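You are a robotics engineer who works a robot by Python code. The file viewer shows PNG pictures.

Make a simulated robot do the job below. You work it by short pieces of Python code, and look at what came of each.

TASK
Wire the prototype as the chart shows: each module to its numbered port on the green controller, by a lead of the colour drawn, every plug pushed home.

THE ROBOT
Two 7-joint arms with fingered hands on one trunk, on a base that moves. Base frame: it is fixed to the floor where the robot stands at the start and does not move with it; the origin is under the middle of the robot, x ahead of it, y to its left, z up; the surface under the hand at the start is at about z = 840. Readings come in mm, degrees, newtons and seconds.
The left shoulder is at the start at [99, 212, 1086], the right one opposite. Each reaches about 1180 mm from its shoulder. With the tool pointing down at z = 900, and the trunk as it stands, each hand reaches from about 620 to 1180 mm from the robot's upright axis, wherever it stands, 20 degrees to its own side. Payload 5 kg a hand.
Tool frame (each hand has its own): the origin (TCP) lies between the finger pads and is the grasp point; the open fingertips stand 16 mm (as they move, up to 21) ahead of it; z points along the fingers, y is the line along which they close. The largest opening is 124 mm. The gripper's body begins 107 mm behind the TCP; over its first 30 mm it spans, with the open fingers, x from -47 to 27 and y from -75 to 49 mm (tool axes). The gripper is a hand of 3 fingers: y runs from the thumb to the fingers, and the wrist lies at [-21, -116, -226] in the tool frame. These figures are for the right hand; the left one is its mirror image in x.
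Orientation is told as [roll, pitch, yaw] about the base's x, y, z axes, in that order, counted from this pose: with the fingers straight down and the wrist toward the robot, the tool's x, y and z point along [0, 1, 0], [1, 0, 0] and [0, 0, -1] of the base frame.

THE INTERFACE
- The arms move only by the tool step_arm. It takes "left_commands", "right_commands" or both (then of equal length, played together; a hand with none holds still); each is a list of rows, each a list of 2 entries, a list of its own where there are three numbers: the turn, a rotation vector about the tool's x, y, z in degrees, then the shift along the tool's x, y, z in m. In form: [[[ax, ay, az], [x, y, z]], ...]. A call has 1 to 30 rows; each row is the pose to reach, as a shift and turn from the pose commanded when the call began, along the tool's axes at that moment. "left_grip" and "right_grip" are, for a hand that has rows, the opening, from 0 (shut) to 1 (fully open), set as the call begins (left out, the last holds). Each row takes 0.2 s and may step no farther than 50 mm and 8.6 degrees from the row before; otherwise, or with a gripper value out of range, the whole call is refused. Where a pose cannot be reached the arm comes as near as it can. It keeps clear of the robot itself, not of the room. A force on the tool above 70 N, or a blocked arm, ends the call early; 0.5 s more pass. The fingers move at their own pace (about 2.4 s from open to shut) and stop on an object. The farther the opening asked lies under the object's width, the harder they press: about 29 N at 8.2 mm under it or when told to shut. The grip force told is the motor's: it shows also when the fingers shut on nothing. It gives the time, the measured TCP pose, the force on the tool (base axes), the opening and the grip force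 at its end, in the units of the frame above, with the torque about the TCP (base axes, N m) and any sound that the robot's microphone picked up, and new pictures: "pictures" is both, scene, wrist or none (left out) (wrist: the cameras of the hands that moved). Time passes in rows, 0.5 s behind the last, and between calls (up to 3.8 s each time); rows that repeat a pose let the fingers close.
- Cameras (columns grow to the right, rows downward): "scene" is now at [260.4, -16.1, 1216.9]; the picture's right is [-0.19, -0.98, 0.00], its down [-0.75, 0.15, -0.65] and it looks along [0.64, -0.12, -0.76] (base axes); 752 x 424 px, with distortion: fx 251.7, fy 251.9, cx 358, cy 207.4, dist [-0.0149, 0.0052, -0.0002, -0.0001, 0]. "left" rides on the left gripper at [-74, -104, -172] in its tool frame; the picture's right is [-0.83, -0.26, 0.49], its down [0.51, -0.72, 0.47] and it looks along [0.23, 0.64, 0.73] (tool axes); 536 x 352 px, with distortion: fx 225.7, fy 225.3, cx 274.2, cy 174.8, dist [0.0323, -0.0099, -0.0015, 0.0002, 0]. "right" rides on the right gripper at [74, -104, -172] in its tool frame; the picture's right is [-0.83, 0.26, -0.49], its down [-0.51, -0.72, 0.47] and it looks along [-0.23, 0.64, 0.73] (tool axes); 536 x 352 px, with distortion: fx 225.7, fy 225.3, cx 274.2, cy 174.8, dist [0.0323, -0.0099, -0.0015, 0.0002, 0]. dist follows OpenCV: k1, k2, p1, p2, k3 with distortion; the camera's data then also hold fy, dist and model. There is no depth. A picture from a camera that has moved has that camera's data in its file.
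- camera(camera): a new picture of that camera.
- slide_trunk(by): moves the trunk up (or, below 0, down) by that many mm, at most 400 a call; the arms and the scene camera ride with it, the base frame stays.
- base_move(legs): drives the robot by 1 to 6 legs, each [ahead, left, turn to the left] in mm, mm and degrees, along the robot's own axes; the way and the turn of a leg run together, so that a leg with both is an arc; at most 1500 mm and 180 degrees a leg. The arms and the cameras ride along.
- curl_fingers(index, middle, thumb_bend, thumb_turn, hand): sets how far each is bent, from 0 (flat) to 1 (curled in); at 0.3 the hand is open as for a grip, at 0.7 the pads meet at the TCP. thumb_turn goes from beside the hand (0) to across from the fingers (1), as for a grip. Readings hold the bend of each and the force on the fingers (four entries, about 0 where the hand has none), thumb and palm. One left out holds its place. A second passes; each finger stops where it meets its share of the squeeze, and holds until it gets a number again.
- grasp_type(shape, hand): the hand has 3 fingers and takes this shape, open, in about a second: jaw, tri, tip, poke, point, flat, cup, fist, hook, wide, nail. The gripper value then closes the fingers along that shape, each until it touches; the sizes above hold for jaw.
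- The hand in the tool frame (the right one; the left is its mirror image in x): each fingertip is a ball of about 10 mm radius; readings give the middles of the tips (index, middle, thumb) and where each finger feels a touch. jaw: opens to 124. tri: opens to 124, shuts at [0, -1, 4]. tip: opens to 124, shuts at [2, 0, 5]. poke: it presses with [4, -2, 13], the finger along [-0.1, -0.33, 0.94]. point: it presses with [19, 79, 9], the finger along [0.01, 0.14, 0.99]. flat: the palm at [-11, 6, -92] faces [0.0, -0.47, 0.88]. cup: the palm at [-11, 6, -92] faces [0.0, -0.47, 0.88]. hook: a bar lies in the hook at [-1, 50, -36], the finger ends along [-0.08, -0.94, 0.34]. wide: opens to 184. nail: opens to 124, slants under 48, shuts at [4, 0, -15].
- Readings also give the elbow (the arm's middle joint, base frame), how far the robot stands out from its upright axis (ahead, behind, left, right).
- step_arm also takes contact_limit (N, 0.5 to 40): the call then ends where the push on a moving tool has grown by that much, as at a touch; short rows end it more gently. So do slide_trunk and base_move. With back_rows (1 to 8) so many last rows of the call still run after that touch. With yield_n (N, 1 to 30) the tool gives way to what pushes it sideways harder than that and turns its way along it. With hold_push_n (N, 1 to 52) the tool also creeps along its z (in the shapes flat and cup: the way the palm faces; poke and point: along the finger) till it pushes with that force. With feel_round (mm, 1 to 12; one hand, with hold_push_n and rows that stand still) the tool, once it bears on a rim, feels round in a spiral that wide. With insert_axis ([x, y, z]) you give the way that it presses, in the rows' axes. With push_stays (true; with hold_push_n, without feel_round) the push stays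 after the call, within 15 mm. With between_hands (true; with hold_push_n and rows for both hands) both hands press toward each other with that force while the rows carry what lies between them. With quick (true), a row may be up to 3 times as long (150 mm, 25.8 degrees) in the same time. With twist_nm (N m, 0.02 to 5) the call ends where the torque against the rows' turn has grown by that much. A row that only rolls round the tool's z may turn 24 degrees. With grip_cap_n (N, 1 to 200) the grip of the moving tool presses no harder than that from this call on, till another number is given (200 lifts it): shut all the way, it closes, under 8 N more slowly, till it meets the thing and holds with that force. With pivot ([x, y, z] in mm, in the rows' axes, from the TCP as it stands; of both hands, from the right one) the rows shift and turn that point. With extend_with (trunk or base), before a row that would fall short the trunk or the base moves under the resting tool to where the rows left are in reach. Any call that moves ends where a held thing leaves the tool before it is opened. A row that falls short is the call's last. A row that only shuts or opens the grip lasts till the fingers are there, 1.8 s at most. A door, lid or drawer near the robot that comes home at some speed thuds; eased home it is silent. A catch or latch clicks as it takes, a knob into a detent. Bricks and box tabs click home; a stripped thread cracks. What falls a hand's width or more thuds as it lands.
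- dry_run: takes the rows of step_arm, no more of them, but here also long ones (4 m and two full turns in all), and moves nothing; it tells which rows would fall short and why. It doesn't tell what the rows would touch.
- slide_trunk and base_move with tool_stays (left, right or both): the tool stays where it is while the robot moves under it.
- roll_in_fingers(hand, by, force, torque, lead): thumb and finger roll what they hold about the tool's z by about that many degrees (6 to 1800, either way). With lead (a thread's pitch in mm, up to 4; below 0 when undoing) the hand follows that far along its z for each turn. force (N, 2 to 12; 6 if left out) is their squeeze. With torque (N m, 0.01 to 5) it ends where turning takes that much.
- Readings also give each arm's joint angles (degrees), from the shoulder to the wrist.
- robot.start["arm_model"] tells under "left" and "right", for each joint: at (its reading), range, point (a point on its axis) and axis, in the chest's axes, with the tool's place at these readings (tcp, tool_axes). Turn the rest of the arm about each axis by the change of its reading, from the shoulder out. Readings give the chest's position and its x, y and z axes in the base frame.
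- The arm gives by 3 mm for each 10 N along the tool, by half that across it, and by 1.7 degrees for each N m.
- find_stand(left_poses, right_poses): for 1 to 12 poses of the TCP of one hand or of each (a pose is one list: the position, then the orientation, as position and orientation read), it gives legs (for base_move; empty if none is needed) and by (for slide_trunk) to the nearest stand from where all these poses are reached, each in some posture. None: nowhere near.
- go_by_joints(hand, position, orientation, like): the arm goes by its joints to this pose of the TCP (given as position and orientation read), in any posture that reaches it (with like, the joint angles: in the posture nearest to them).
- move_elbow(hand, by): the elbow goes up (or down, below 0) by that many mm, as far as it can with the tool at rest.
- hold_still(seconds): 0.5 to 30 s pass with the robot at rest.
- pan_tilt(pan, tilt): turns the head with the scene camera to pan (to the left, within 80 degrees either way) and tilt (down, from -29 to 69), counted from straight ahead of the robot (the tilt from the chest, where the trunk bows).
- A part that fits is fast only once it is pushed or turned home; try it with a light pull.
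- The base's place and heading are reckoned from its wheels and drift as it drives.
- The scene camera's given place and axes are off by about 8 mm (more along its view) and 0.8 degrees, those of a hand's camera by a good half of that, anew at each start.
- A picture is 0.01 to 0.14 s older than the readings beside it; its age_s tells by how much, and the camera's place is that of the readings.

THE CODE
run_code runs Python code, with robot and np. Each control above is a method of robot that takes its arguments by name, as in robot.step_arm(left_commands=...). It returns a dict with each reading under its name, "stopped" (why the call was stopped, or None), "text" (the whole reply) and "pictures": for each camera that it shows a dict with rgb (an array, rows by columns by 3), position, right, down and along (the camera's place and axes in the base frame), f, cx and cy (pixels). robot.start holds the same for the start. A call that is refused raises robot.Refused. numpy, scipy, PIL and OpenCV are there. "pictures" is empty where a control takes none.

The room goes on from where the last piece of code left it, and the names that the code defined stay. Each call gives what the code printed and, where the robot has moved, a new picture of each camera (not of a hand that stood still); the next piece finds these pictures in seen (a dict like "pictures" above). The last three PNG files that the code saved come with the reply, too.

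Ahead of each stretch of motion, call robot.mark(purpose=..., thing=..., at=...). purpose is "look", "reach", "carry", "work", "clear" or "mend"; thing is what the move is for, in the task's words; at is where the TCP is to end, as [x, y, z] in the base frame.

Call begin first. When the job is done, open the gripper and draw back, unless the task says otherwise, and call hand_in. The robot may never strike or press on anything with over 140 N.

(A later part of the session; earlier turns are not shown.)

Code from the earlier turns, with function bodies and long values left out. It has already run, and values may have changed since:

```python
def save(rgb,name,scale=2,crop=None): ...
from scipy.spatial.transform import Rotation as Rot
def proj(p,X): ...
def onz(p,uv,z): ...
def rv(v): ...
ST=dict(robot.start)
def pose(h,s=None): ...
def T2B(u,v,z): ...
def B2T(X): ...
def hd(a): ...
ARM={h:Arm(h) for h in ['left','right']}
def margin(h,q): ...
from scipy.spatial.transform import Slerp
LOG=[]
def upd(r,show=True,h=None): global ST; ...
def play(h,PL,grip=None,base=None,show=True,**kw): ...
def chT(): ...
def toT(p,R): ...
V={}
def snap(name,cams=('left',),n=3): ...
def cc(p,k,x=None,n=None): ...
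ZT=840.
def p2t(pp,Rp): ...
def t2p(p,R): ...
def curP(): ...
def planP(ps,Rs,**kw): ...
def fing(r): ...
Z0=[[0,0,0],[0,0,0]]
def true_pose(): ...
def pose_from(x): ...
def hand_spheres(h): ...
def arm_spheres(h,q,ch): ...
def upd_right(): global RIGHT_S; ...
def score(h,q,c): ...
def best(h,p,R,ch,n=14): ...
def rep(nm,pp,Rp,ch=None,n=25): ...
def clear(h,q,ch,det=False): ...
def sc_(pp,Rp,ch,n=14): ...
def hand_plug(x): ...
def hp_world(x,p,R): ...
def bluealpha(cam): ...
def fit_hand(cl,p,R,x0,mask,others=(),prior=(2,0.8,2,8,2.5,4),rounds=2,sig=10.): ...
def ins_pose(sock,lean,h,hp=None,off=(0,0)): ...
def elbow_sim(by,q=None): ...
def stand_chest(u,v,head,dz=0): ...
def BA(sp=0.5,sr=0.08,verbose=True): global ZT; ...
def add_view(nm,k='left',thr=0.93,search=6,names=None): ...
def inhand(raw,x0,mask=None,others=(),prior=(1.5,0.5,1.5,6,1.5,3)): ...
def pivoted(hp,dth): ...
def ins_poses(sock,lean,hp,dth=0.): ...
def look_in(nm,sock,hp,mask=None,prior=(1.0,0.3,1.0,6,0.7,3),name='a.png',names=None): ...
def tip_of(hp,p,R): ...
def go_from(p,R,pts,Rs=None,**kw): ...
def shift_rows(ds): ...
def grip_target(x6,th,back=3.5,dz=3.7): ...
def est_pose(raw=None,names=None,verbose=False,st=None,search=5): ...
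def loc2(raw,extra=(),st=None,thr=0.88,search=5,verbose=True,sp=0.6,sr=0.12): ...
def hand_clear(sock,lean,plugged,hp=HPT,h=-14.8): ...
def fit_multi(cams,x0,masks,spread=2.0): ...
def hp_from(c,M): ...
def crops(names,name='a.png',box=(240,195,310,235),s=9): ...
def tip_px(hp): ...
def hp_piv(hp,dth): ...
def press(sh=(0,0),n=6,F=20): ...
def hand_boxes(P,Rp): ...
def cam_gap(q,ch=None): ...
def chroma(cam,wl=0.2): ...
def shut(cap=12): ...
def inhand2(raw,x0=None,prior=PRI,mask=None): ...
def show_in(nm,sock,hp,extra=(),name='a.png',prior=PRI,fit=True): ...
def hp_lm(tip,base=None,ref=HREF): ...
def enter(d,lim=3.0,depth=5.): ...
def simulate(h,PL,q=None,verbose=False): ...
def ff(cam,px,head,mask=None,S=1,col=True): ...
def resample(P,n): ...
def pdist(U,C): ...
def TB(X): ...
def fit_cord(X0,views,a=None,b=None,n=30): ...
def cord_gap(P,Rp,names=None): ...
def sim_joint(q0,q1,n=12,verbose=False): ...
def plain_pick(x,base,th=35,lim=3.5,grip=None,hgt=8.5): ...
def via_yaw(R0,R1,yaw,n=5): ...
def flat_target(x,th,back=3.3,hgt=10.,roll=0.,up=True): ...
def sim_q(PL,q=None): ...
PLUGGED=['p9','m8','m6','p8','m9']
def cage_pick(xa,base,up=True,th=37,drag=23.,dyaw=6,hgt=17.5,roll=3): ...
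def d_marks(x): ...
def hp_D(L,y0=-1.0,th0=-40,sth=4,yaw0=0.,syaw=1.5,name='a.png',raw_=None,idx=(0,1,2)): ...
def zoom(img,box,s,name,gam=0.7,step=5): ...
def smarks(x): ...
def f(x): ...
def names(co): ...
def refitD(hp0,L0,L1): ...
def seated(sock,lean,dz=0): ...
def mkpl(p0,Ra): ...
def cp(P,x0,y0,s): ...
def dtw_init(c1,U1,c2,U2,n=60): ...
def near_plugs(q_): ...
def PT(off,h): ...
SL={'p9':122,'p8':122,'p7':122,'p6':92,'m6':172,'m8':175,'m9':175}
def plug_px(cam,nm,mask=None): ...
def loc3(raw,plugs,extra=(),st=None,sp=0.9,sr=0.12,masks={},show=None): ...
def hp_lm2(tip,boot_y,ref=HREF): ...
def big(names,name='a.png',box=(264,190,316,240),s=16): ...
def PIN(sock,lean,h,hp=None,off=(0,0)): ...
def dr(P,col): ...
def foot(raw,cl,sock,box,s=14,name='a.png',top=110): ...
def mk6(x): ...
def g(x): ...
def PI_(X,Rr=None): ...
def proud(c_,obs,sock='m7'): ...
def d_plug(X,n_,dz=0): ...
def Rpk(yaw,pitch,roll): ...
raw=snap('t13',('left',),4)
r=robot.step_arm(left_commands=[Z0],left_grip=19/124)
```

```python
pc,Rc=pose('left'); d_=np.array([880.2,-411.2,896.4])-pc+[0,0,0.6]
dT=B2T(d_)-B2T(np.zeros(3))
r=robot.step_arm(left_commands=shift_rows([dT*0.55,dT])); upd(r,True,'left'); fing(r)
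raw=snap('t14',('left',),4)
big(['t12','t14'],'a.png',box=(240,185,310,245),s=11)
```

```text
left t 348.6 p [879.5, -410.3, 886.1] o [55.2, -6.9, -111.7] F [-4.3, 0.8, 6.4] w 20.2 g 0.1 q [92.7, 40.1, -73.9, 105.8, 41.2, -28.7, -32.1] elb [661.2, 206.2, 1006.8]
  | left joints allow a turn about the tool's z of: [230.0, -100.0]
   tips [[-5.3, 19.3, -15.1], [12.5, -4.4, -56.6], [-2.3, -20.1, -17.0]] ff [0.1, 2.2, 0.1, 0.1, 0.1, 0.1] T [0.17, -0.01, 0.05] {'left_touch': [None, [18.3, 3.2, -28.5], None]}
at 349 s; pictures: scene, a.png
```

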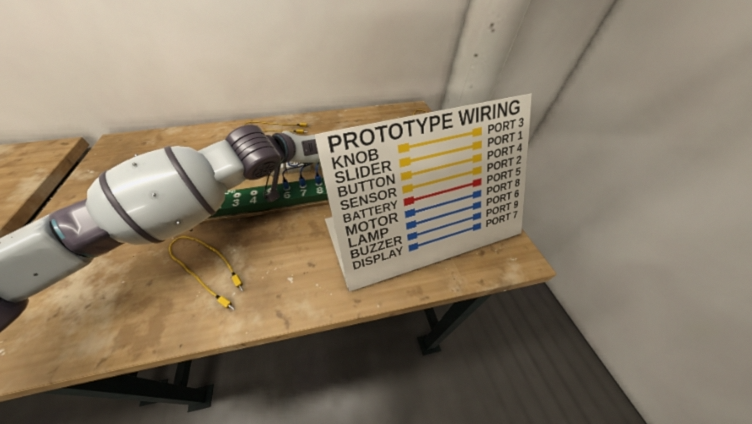

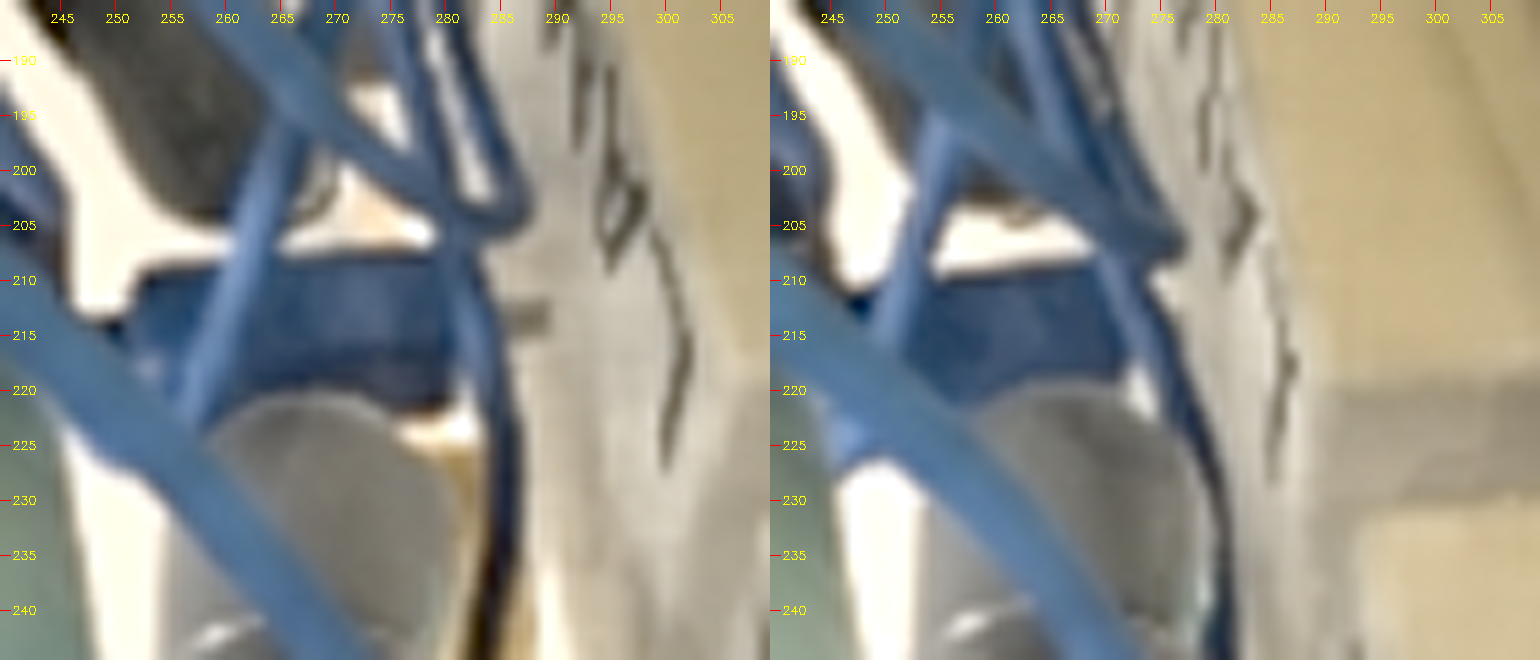

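```python
print(pc,d_,dT,shift_rows([dT])); print(LOG[-1]['text'][:900]); print(LOG[-2]['text'][:600])
```

```text
[ 878.7 -412.4  886.2] [ 1.5  1.2 10.8] [ 1.06246489  1.60036507 10.8       ] [[[0, 0, 0], [0.009511064486108707, -0.0003600091709125509, -0.005453443475267616]]]
clock: 348.6
left_position: [879.5, -410.3, 886.1]
left_orientation: [55.2, -6.9, -111.7]
left_wrist_force: [-4.3, 0.8, 6.4]
left_ft_torque: [0.17, -0.01, 0.05]
left_gripper_width: 20.2
left_finger_force: 0.1
left_shape: nail
left_bend: [0.72, 0.93, 0.5, 1.0]
left_finger forces: [0.1, 2.2, 0.1, 0.1, 0.1, 0.1]
left_fingertips: [[-5.3, 19.3, -15.1], [12.5, -4.4, -56.6], [-2.3, -20.1, -17.0]]
left_touch: [-, [18.3, 3.2, -28.5], -]
left_joint angles: [92.7, 40.1, -73.9, 105.8, 41.2, -28.7, -32.1]
left_elbow: [661.2, 206.2, 1006.8]
right_position: [528.1, -744.6, 1361.9]
right_orientation: [20.1, -10.1, -3.3]
right_wrist_force: [0.9, 0.3, -0.5]
right_ft_torque: [0.01, -0.01, 0.0]
right_gripper_width: 123.7
right_finger_force: 0.1
right_shape: jaw
right_bend: [0.3, 0.3, 0.3, 0.97]
right_finger forces: [0.0, 0.0, 0.0, 0.1, 0.1, 0.0]
right_fingertips: [[9.3, 71.4, 3.7], [-16.4, 71.7, 5.4], [0.2,
clock: 347.7
left_position: [878.7, -412.4, 886.2]
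left_orientation: [55.2, -7.1, -111.7]
left_wrist_force: [-1.7, 0.0, 3.3]
left_mean force: [-0.6, 0.62, 2.14]
left_ft_torque: [0.05, -0.03, -0.04]
left_gripper_width: 20.6
left_finger_force: 0.1
left_shape: nail
left_bend: [0.72, 0.92, 0.5, 1.0]
left_finger forces: [0.1, 1.8, 0.0, 0.1, 0.1, 0.0]
left_fingertips: [[-5.3, 19.3, -15.1], [12.5, -4.4, -56.6], [-1.7, -21.8, -16.9]]
left_touch: [-, [18.7, 1.7, -28.2], -]
left_joint angles: [92.7, 40.1, -73.8, 105.9, 41.3, -28.5, -31.9]
left_elbow: [661.2, 206.2, 1006.8]
right_position: [529.9, -745.1
at 349 s; pictures: none, as the robot has not moved
```

```python
d_=np.array([-0.5,-0.8,11.3]); dT=B2T(d_)-B2T(np.zeros(3))
r=robot.step_arm(left_commands=shift_rows([dT*0.55,dT])); upd(r,True,'left'); fing(r)
raw=snap('t14',('left',),4)
big(['t12','t14'],'a.png',box=(240,185,310,245),s=11)
```

```text
left t 349.5 p [878.3, -411.2, 893.8] o [55.2, -7.1, -111.8] F [-0.5, -0.2, -0.1] w 19.5 g 0.0 q [93.3, 40.2, -73.7, 106.2, 41.9, -29.1, -32.0] elb [663.7, 207.0, 1007.0]
  | left joints allow a turn about the tool's z of: [230.0, -250.0]
   tips [[-5.3, 19.3, -15.1], [11.6, -4.1, -56.8], [-5.0, -22.1, -14.6]] ff [0.1, 0.0, 0.0, 0.1, 0.0, 0.0] T [0.0, 0.04, 0.0] {}
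at 350 s; pictures: scene, left, a.png
```

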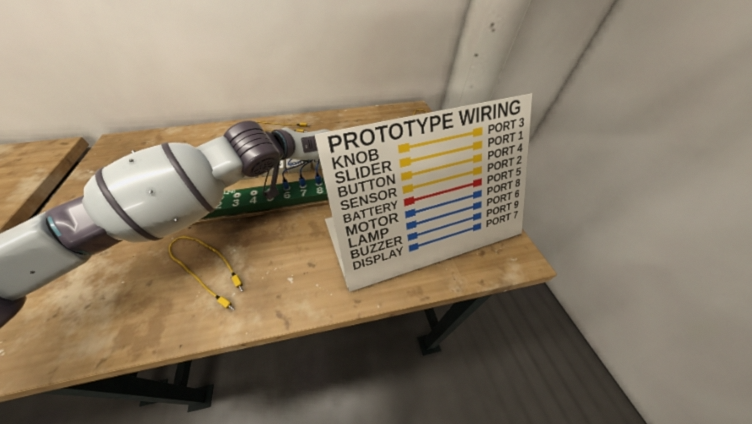

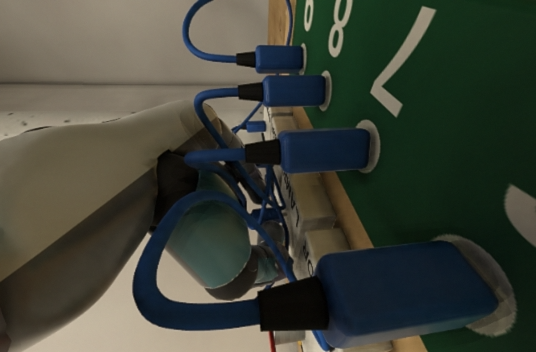

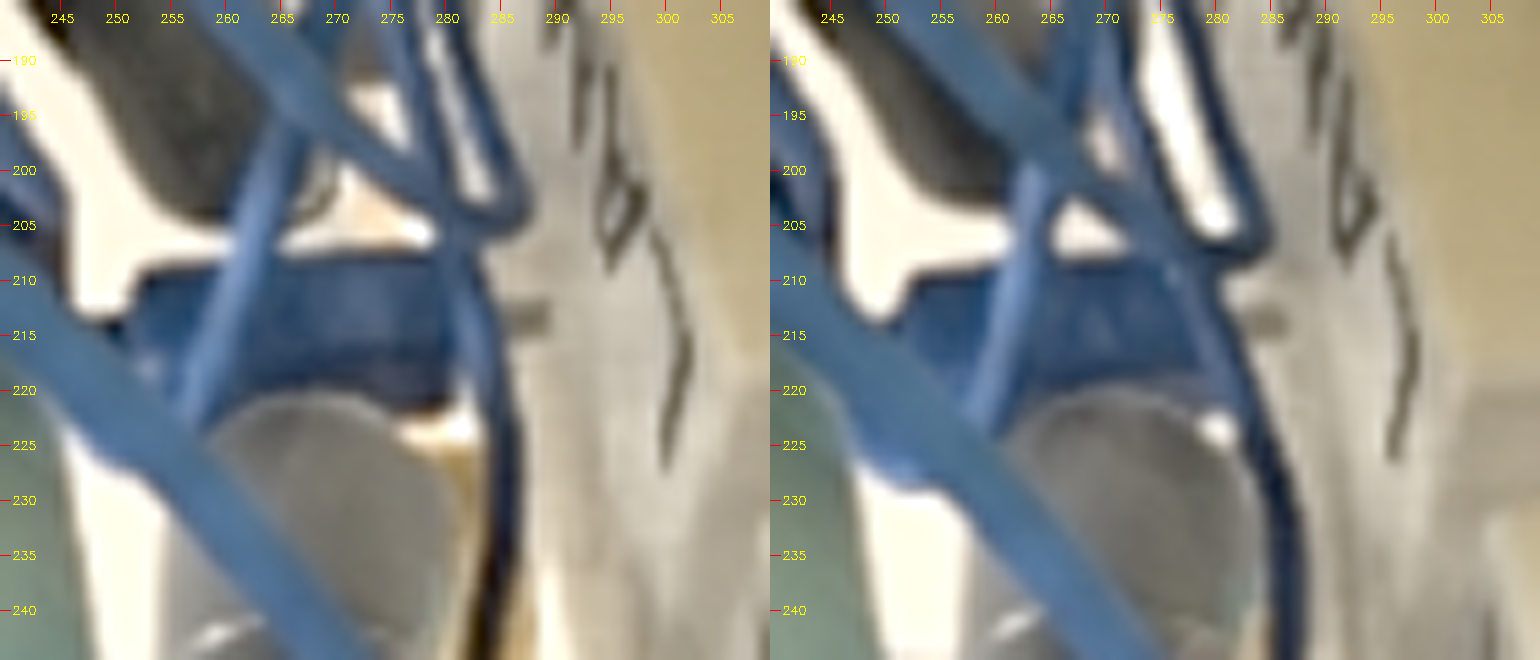

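```python
robot.mark(purpose='work',thing='blue plug in the LAMP',at=[880,-411,889])
d_=np.array([1.4,0.2,2.2]); dT=B2T(d_)-B2T(np.zeros(3))
r=robot.step_arm(left_commands=shift_rows([dT]*4),left_grip=0,grip_cap_n=20); upd(r,True,'left'); fing(r)
raw=snap('t15',('left',),4)
big(['t14','t15'],'a.png',box=(240,185,310,245),s=11)
```

```text
left t 350.8 p [882.1, -410.3, 896.4] o [55.3, -7.2, -111.9] F [1.1, -1.4, 1.7] w 6.8 g 20.7 q [93.6, 40.2, -73.8, 106.0, 42.3, -29.0, -32.2] elb [665.0, 204.4, 1012.7]
  | left joints allow a turn about the tool's z of: [230.0, -250.0]
   tips [[-8.0, 11.1, -14.8], [12.1, -4.2, -61.6], [-3.3, -14.8, -17.1]] ff [16.5, 0.0, 0.0, 0.1, 14.9, 0.0] T [-0.01, 0.04, 0.0] {'left_touch': [[-7.1, 4.4, -13.1], None, [-5.3, -7.0, -14.8]]}
at 351 s; pictures: scene, left, a.png
```

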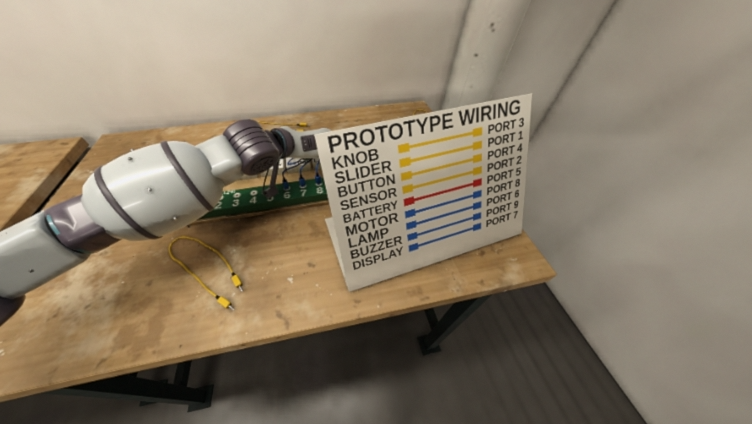

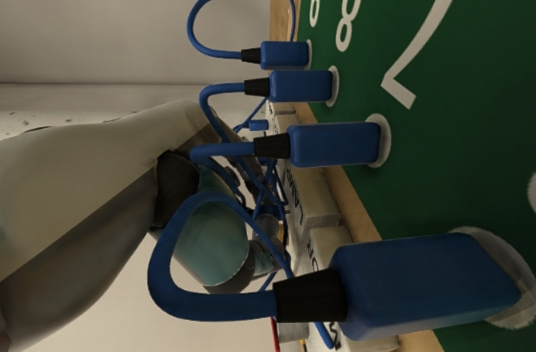

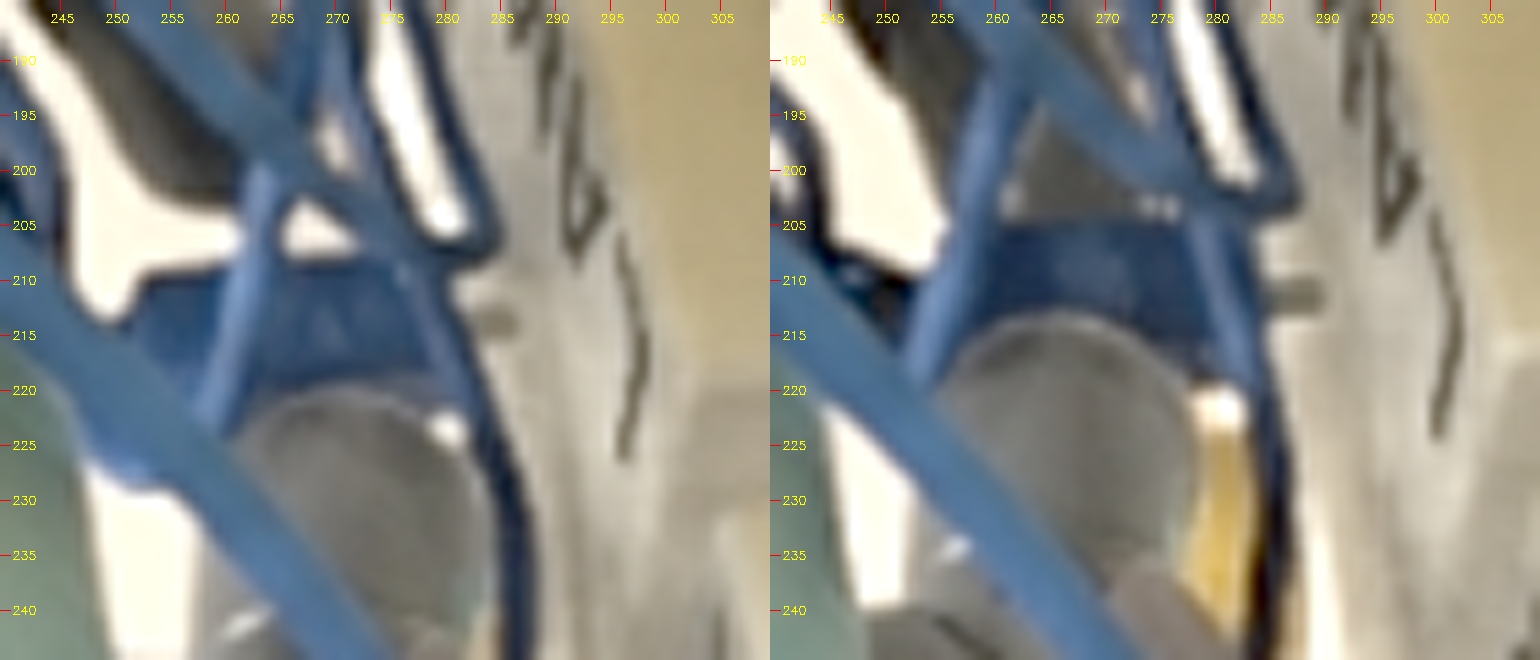

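```python
r=press(2.0*hd(179)[:2],n=8,F=24)
raw=snap('t16',('left',),4)
big(['t15','t16'],'a.png',box=(240,185,310,245),s=11)
```

```text
left t 352.6 p [880.6, -411.1, 885.6] o [55.5, -7.4, -111.8] F [3.8, 0.4, 20.9] w 5.2 g 29.2 q [92.5, 40.1, -73.7, 105.6, 41.4, -28.0, -32.3] elb [662.1, 205.1, 1004.9]
  | left joints allow a turn about the tool's z of: [230.0, -100.0] | heard: snap
   tips [[-6.0, 12.2, -13.6], [11.7, -3.2, -70.5], [1.5, -12.8, -18.2]] ff [26.7, 0.1, 0.1, 0.0, 27.5, 0.0] T [0.06, 0.28, 0.01] {'left_touch': [[-5.2, 5.6, -10.9], None, [-1.5, -6.1, -13.3]]}
at 353 s; pictures: scene, left, a.png
```

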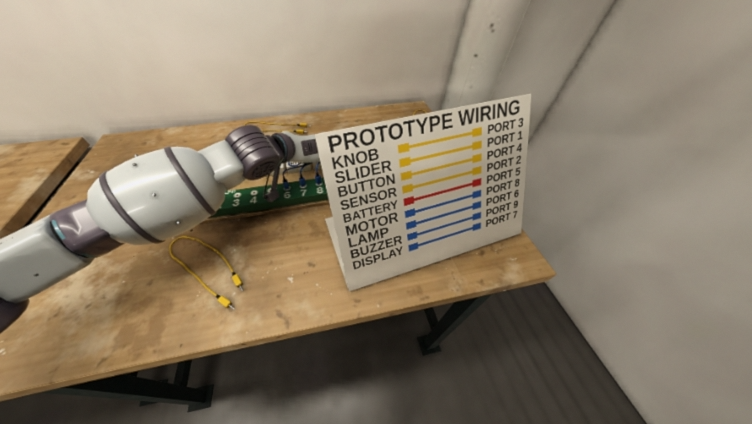

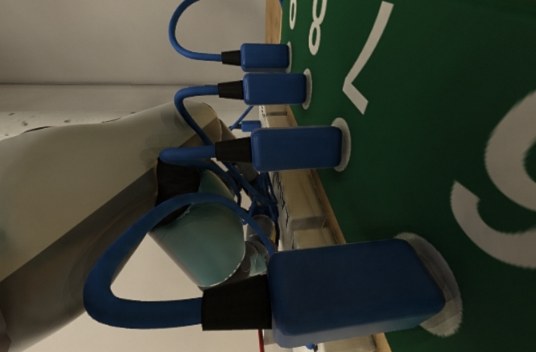

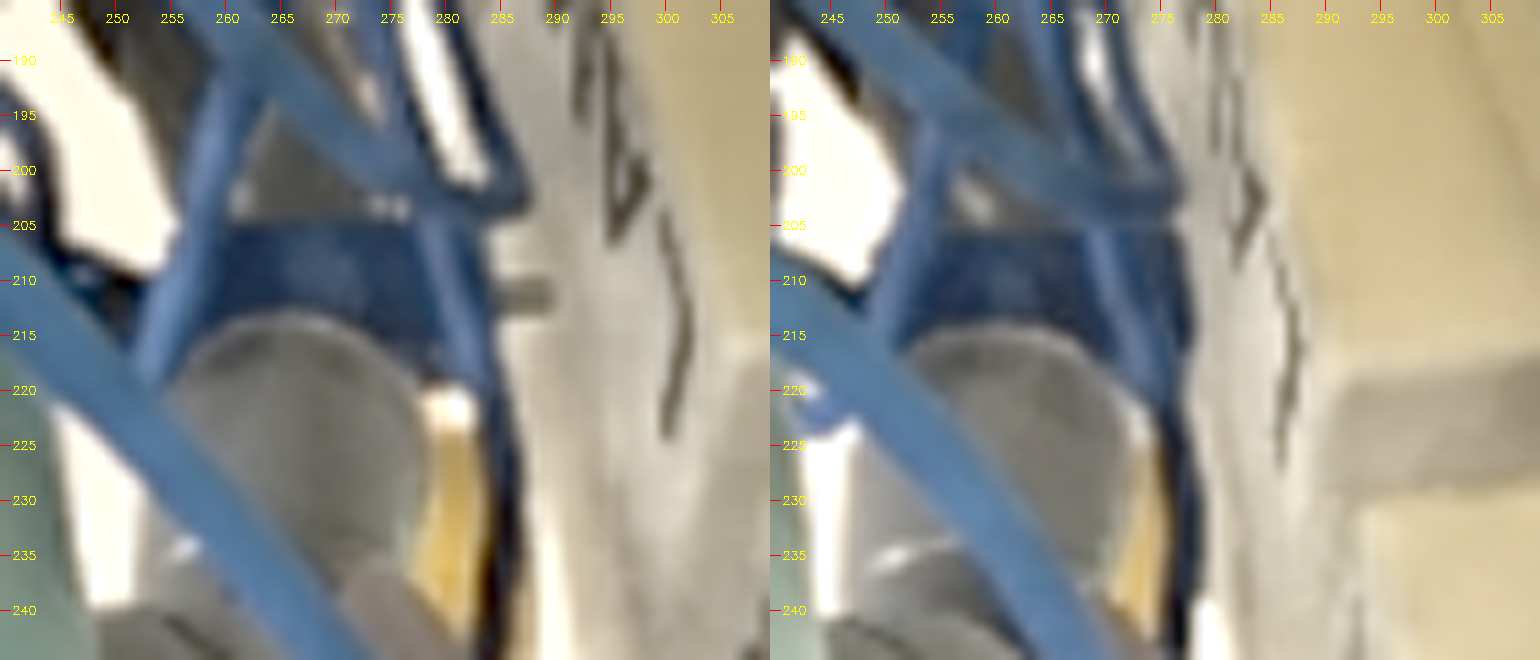

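```python
for i in (31,42,55,66,80,90,100): print(LOG[i]['left_position'][2]-LOG[i-1]['left_position'][2],LOG[i]['left_wrist_force'])
r=robot.step_arm(left_commands=shift_rows([[0,0,7],[0,0,14]])); upd(r,True,'left'); fing(r)
raw=snap('t17',('left',),4)
big(['t16','t17'],'a.png',box=(240,185,310,245),s=11)
```

```text
0.09999999999990905 [1.0, 1.6, 7.7]
0.2999999999999545 [-1.4, 2.2, 2.7]
3.199999999999932 [3.3, 3.0, -4.4]
0.8999999999999773 [-1.6, 2.8, -3.0]
1.7999999999999545 [-3.8, 1.2, -1.0]
1.2999999999999545 [1.4, 2.6, -5.2]
0.6000000000000227 [-1.5, 0.1, -2.5]
left t 353.4 p [881.2, -410.7, 886.9] o [55.0, -7.1, -111.7] F [0.9, 1.3, -0.2] w 4.3 g 28.6 q [93.0, 40.1, -73.8, 105.8, 41.9, -28.7, -32.3] elb [663.2, 206.3, 1009.2]
  | left joints allow a turn about the tool's z of: [230.0, -250.0]
   tips [[-6.0, 12.2, -13.6], [11.7, -3.2, -70.5], [0.0, -14.2, -17.5]] ff [27.0, 0.1, 0.1, 0.0, 28.2, 0.0] T [0.04, 0.0, -0.07] {'left_touch': [[-5.1, 5.0, -11.4], None, [-1.8, -5.8, -14.3]]}
at 353 s; pictures: scene, a.png
```

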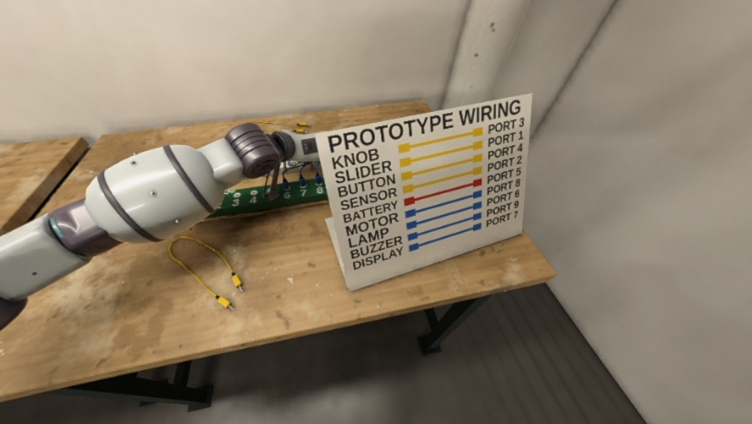

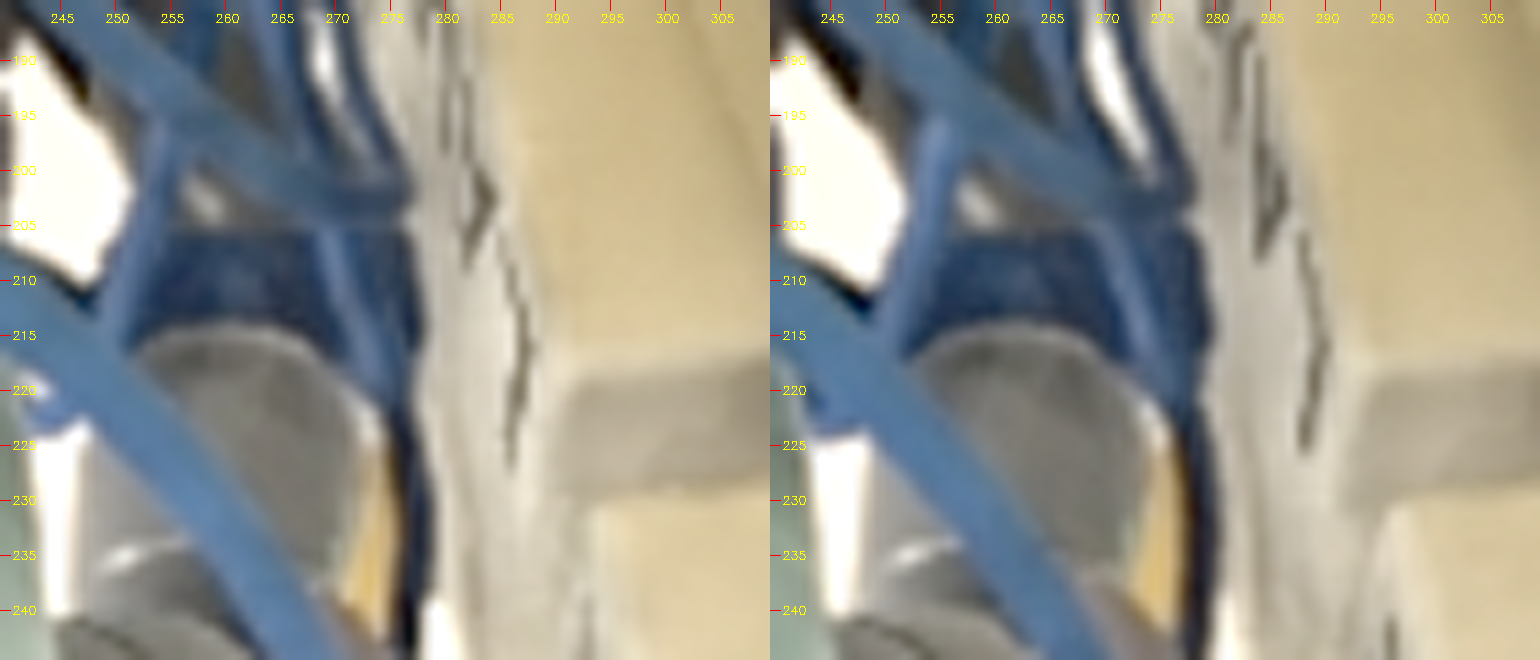

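```python
r=robot.step_arm(left_commands=shift_rows([[0,0,3.2]])); upd(r,True,'left'); fing(r)
raw=snap('t18',('left',),4)
big(['t17','t18'],'a.png',box=(240,185,310,245),s=11)
```

```text
left t 353.9 p [880.8, -411.2, 886.8] o [55.1, -7.0, -111.8] F [0.2, 2.1, -5.0] w 4.4 g 28.6 q [93.0, 40.2, -73.8, 105.9, 41.9, -28.7, -32.4] elb [663.2, 206.3, 1009.2]
  | left joints allow a turn about the tool's z of: [230.0, -250.0]
   tips [[-5.6, 10.7, -14.1], [11.7, -3.2, -70.5], [0.0, -14.2, -17.5]] ff [27.5, 0.1, 0.0, 0.0, 27.9, 0.0] T [0.01, -0.07, 0.01] {'left_touch': [[-4.9, 4.9, -12.0], None, [-2.1, -5.1, -14.5]]}
at 354 s; pictures: scene, a.png
```

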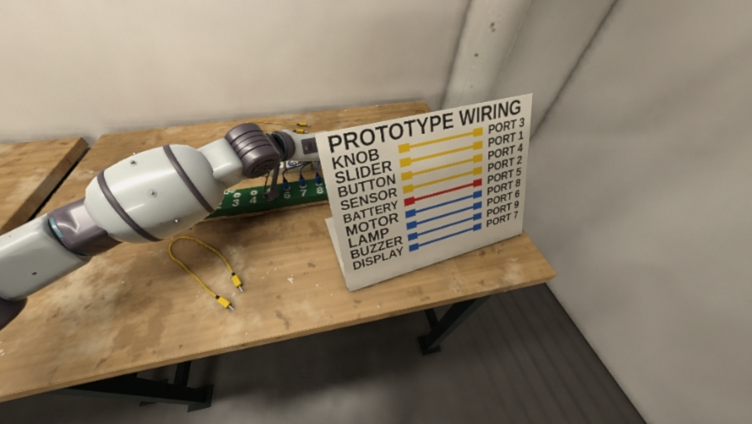

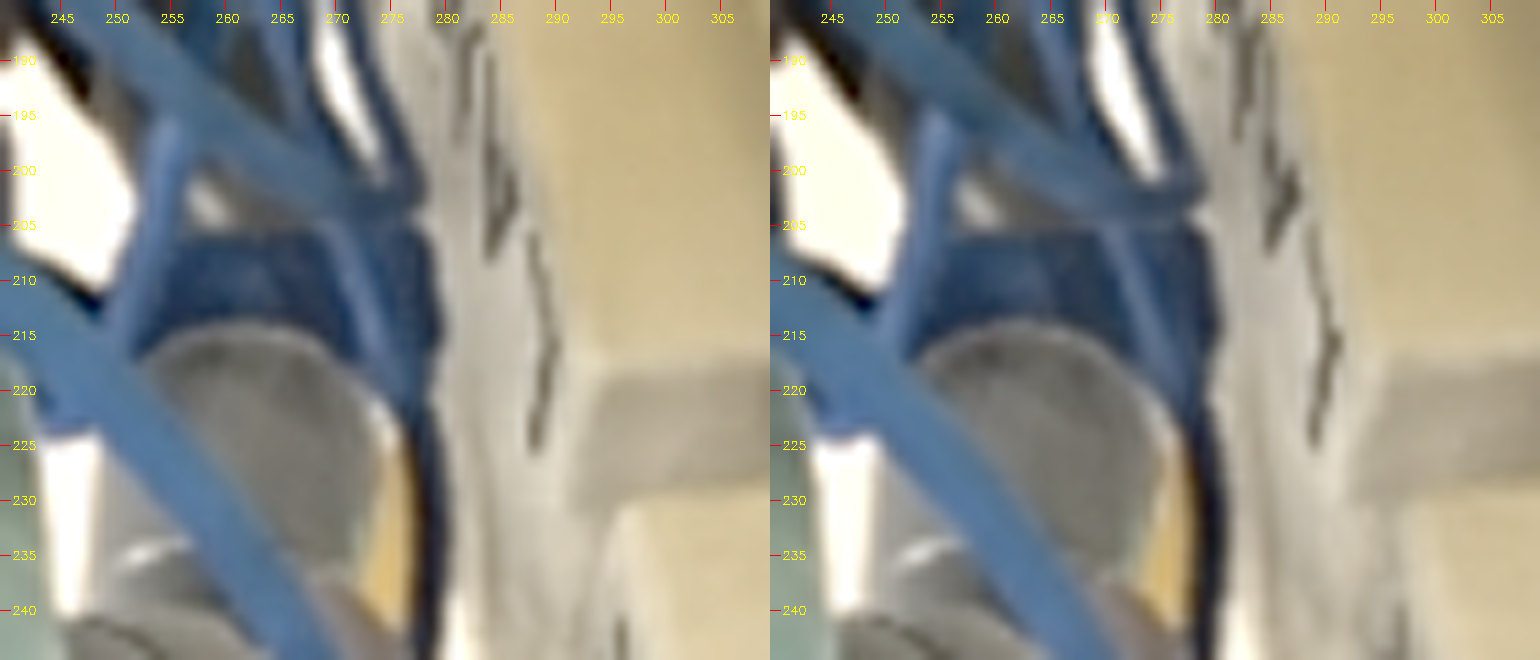

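```python
robot.mark(purpose='clear',thing='blue plug in the LAMP',at=[845,-399,935])
r=robot.step_arm(left_commands=[Z0],left_grip=31/124); upd(r,True,'left'); fing(r)
if 'm7' not in PLUGGED: PLUGGED.append('m7')
SL['m7']=179
raw=snap('t19',('left','right'),4)
big(['t18','t19'],'a.png',box=(240,185,310,245),s=11)
zoom(V['t19_right'],(60,120,230,230),7,'c.png',gam=0.7,step=10)
cr=cc(V['t19_right'],'right')
print([B2T(x).round() for x in onz(cr,[(160,160.5),(163.5,155.5)],ZT+6)])
```

```text
left t 356.0 p [880.7, -410.8, 887.0] o [55.1, -7.0, -111.7] F [0.6, 0.1, 1.4] w 30.3 g 12.3 q [92.9, 40.2, -73.7, 105.9, 41.8, -28.7, -32.4] elb [663.2, 206.3, 1009.2]
  | left joints allow a turn about the tool's z of: [230.0, -250.0]
   tips [[-4.1, 20.6, -16.5], [12.6, -4.2, -58.8], [-2.3, -21.2, -18.2]] ff [0.0, 0.1, 0.0, 0.1, 0.0, 0.0] T [0.01, -0.02, 0.01] {}
[array([278.,  61., 847.]), array([310.,  76., 847.])]
at 357 s; pictures: scene, left, a.png, c.png
```

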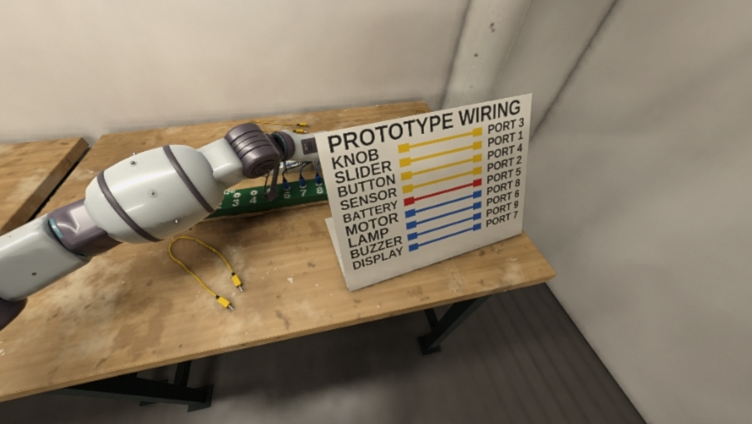

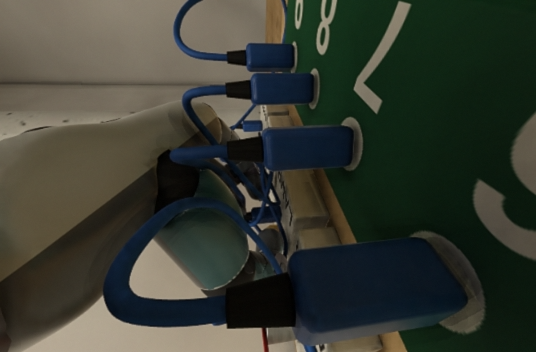

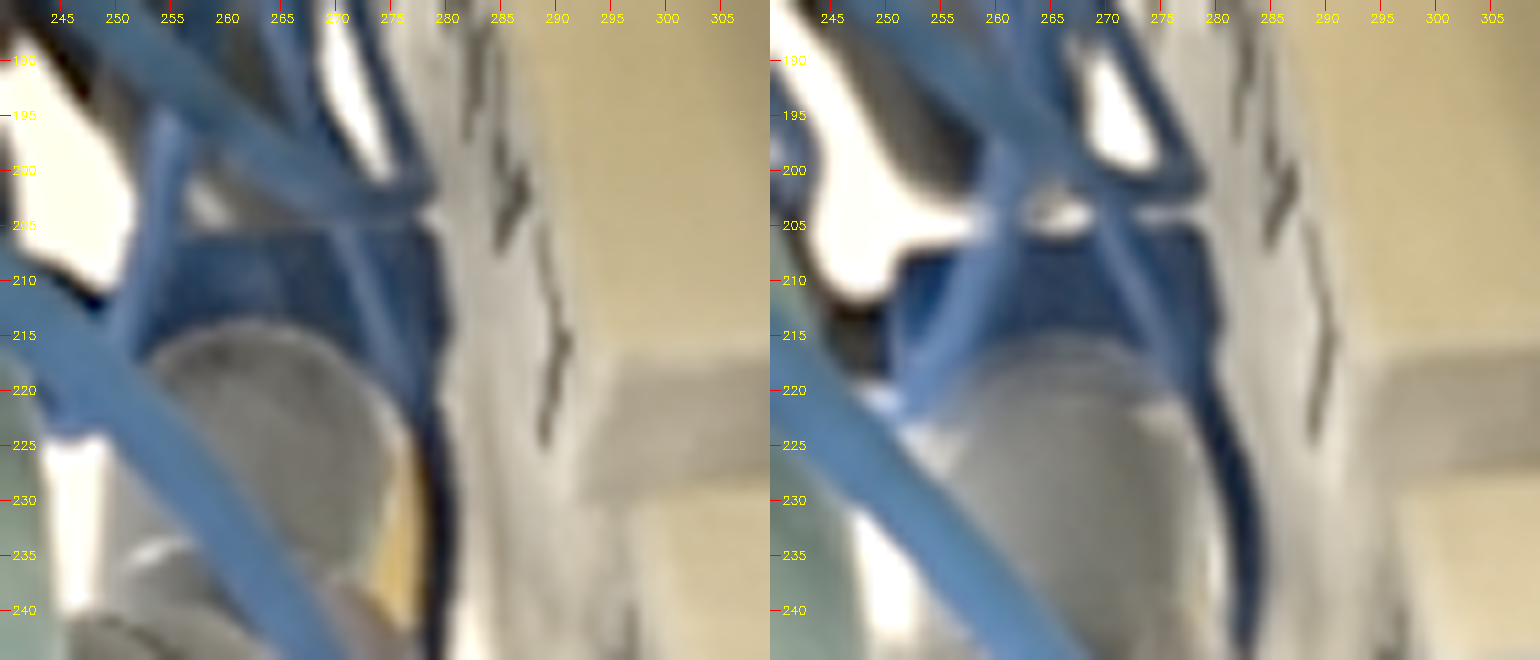

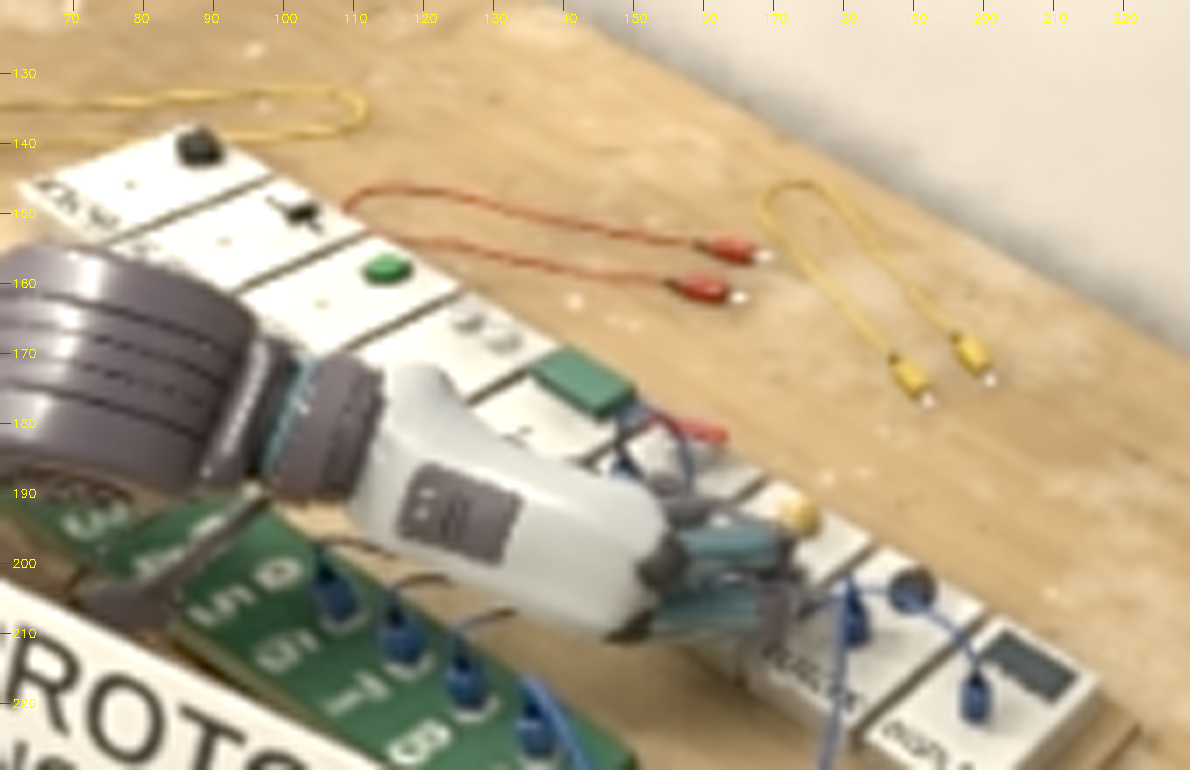

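```python
xa=np.array([280,60,-62.])
P,Rp=flat_target(xa,32,hgt=17.5,roll=3); Ph=P-32*Rp[:,2]
P0_,Rp0_=curP(); print(P0_.round(),Ph.round(),Rp.round(2))
rep('hover',Ph,Rp); rep('pick',P,Rp)
P1=P0_+[-30,2,26]; P2=P0_+[-40,4,70]
print(np.degrees(Rot.from_matrix(Rp@Rp0_.T).as_rotvec()))
for yaw in (120,-240,150,90,-200):
    Rs=[Rp0_]+via_yaw(Rp0_,Rp,yaw,7)
    PL=planP([P0_,P1,P2],[Rp0_,Rp0_],step=16,e1=False)+planP([P2,P2+[-10,10,90],Ph+[-60,30,160],Ph-50*Rp[:,2],Ph],Rs[1:],step=40,astep=8,e0=False)
    print(yaw,end=' '); simulate('left',PL)
```

```text
[ 118. -145.  894.] [269.  79. 886.] [[-0.37  0.88  0.29]
 [ 0.76  0.47 -0.45]
 [-0.53  0.05 -0.85]]
hover 60 q[89, 39, -57, 86, 32, -59, 87] {'table': 66, 'boxes': 38, 'feat': 35}
pick 56 q[89, 37, -59, 83, 30, -57, 88] {'table': 56, 'boxes': 30, 'feat': 31}
[-84.36154015  54.55497698  89.65580756]
120 n 26 q_end [ 83.  36. -47.  86.  29. -62.  81.] elbowT [-279.  351.  953.] err 0.0002 margin 28 cam 99 jump 9 {'chart': 58, 'table': 25, 'wall': 138, 'boxes': 8, 'feat': 24, 'plugs': -2}
-240 n 40 q_end [ 139.   33. -147.   84.   -5.  -19. -172.] elbowT [-208.  333. 1277.] err 1.3186 margin 0 cam 84 jump 42 {'chart': 72, 'table': 51, 'wall': 121, 'boxes': 7, 'feat': 0, 'plugs': -2}
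150 n 26 q_end [ 84.  36. -48.  86.  30. -62.  82.] elbowT [-278.  355.  959.] err 0.0002 margin 28 cam 99 jump 10 {'chart': 55, 'table': 32, 'wall': 138, 'boxes': 8, 'feat': 24, 'plugs': -2}
90 n 25 q_end [ 82.  35. -45.  86.  28. -63.  80.] elbowT [-280.  345.  944.] err 0.0002 margin 28 cam 99 jump 8 {'chart': 61, 'table': 16, 'wall': 138, 'boxes': 8, 'feat': 24, 'plugs': -2}
-200 n 39 q_end [ 139.   33. -147.   84.   -5.  -19. -172.] elbowT [-208.  333. 1277.] err 1.2086 margin 0 cam 87 jump 40 {'chart': 72, 'table': 52, 'wall': 121, 'boxes': 8, 'feat': 1, 'plugs': -2}
at 357 s; pictures: none, as the robot has not moved
```

```python
import io,contextlib
def sim2(PL,q_=None,skip=0):
    ch=chT(); q_=np.array(ST['left_joint angles'] if q_ is None else q_,float); worst={}; emax=0; mm=999; jump=0; cg=99
    for i,(pp,RR) in enumerate(PL):
        q0=q_; q_,e=ARM['left'].ik(*toT(pp,RR),ch,q_,30); emax=max(emax,e); mm=min(mm,margin('left',q_)); jump=max(jump,np.abs(q_-q0).max())
        if i>=skip:
            c=clear('left',q_,ch,True); g=cam_gap(q_,ch); cg=min(cg,g[0] if g[1]>60 else 99)
            for k in c: worst[k]=min(worst.get(k,1e9),c[k])
    return dict(n=len(PL),q=q_,ez=ARM['left'].fk(q_,ch)[2][3][2],err=emax,mm=mm,jump=jump,cam=cg,**worst)
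def pr(d): print({k:(v.round().tolist() if isinstance(v,np.ndarray) else (round(float(v),3) if k=='err' else int(v))) for k,v in d.items() if k in('n','q','ez','err','mm','jump','cam') or v<120})
def mid_R(Ra,Rb,dv):
    return rv(dv)@Slerp([0,1],Rot.from_matrix([Ra,Rb]))(0.5).as_matrix()
base_=planP([P0_,P1,P2],[Rp0_,Rp0_],step=16,e1=False)
for dv in ([0,0,0],[25,0,0],[-25,0,0],[0,25,0],[0,-25,0],[0,0,25],[0,0,-25],[25,25,-25],[0,30,-30]):
    PL=base_+planP([P2,P2+[-10,10,70],Ph+[-60,30,140],Ph-50*Rp[:,2],Ph],[Rp0_,mid_R(Rp0_,Rp,dv),Rp],step=40,astep=8,e0=False)
    print(dv,end=' '); pr(sim2(PL,skip=5))
```

```text
[0, 0, 0] {'n': 25, 'q': [76.0, 28.0, -31.0, 86.0, 23.0, -67.0, 70.0], 'ez': 896, 'err': 0.0, 'mm': 27, 'jump': 8, 'cam': 99, 'chart': 70, 'table': -33, 'boxes': 29, 'feat': 35, 'plugs': 49}
[25, 0, 0] {'n': 26, 'q': [76.0, 29.0, -32.0, 86.0, 23.0, -67.0, 71.0], 'ez': 899, 'err': 0.0, 'mm': 26, 'jump': 9, 'cam': 99, 'chart': 62, 'table': -30, 'boxes': 31, 'feat': 35, 'plugs': 49}
[-25, 0, 0] {'n': 25, 'q': [74.0, 26.0, -28.0, 86.0, 22.0, -68.0, 68.0], 'ez': 885, 'err': 0.0, 'mm': 28, 'jump': 6, 'cam': 99, 'chart': 72, 'table': -45, 'boxes': 23, 'feat': 35, 'plugs': 49}
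[0, 25, 0] {'n': 25, 'q': [83.0, 36.0, -46.0, 86.0, 29.0, -62.0, 81.0], 'ez': 950, 'err': 0.0, 'mm': 28, 'jump': 9, 'cam': 99, 'chart': 66, 'table': 23, 'boxes': 38, 'feat': 35, 'plugs': 49}
[0, -25, 0] {'n': 26, 'q': [70.0, 13.0, -11.0, 86.0, 12.0, -72.0, 53.0], 'ez': 837, 'err': 0.0, 'mm': 26, 'jump': 8, 'cam': 99, 'chart': 72, 'table': -94, 'boxes': 1, 'feat': 34, 'plugs': 49}
[0, 0, 25] {'n': 25, 'q': [72.0, 22.0, -22.0, 86.0, 18.0, -70.0, 62.0], 'ez': 864, 'err': 0.0, 'mm': 24, 'jump': 9, 'cam': 99, 'chart': 61, 'table': -67, 'boxes': 13, 'feat': 35, 'plugs': 49}
[0, 0, -25] {'n': 26, 'q': [87.0, 38.0, -53.0, 86.0, 31.0, -60.0, 85.0], 'ez': 976, 'err': 0.0, 'mm': 29, 'jump': 15, 'cam': 99, 'chart': 72, 'table': 51, 'boxes': 38, 'feat': 35, 'plugs': 49}
[25, 25, -25] {'n': 27, 'q': [89.0, 40.0, -58.0, 86.0, 33.0, -59.0, 88.0], 'ez': 994, 'err': 0.0, 'mm': 29, 'jump': 10, 'cam': 99, 'chart': 67, 'table': 70, 'boxes': 38, 'feat': 35, 'plugs': 49}
[0, 30, -30] {'n': 27, 'q': [97.0, 42.0, -69.0, 86.0, 35.0, -55.0, 94.0], 'ez': 1036, 'err': 0.0, 'mm': 29, 'jump': 14, 'cam': 99, 'chart': 72, 'table': 85, 'boxes': 38, 'feat': 35, 'plugs': 49}
at 357 s; pictures: none, as the robot has not moved
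```

```python
PL=base_+planP([P2,P2+[-10,10,70],Ph+[-60,30,140],Ph-50*Rp[:,2],Ph],[Rp0_,mid_R(Rp0_,Rp,[0,30,-30]),Rp],step=40,astep=8,e0=False)
robot.mark(purpose='reach',thing='red lead, first plug',at=T2B(*p2t(P,Rp)[0]).tolist())
r=play('left',PL,base=true_pose()); fing(r)
raw=snap('r0',('left','right'),4); pB,RB,cl=loc2(raw)
save(raw['rgb'],'a.png',2)
zoom(V['r0_right'],(90,150,220,250),9,'c.png',gam=0.7,step=10)
print(proj(cl,[T2B(280,60,ZT+6)]))
```

```text
left t 362.6 p [1082.1, -240.5, 873.6] o [-32.3, -3.6, 14.1] F [0.0, -0.3, 0.6] w 32.8 g 0.1 q [94.6, 42.0, -66.2, 86.7, 34.8, -56.1, 92.3] elb [665.7, 222.0, 1024.2]
  | left joints allow a turn about the tool's z of: [50.0, -140.0]
   tips [[-4.4, 25.9, -14.0], [13.1, -4.7, -57.1], [-3.3, -26.7, -16.2]] ff [0.0, 0.1, 0.0, 0.0, 0.1, 0.0] T [0.01, 0.0, 0.01] {}
no sockets
[[287.07665254 232.77596506]]
at 363 s; pictures: scene, left, a.png, c.png
```

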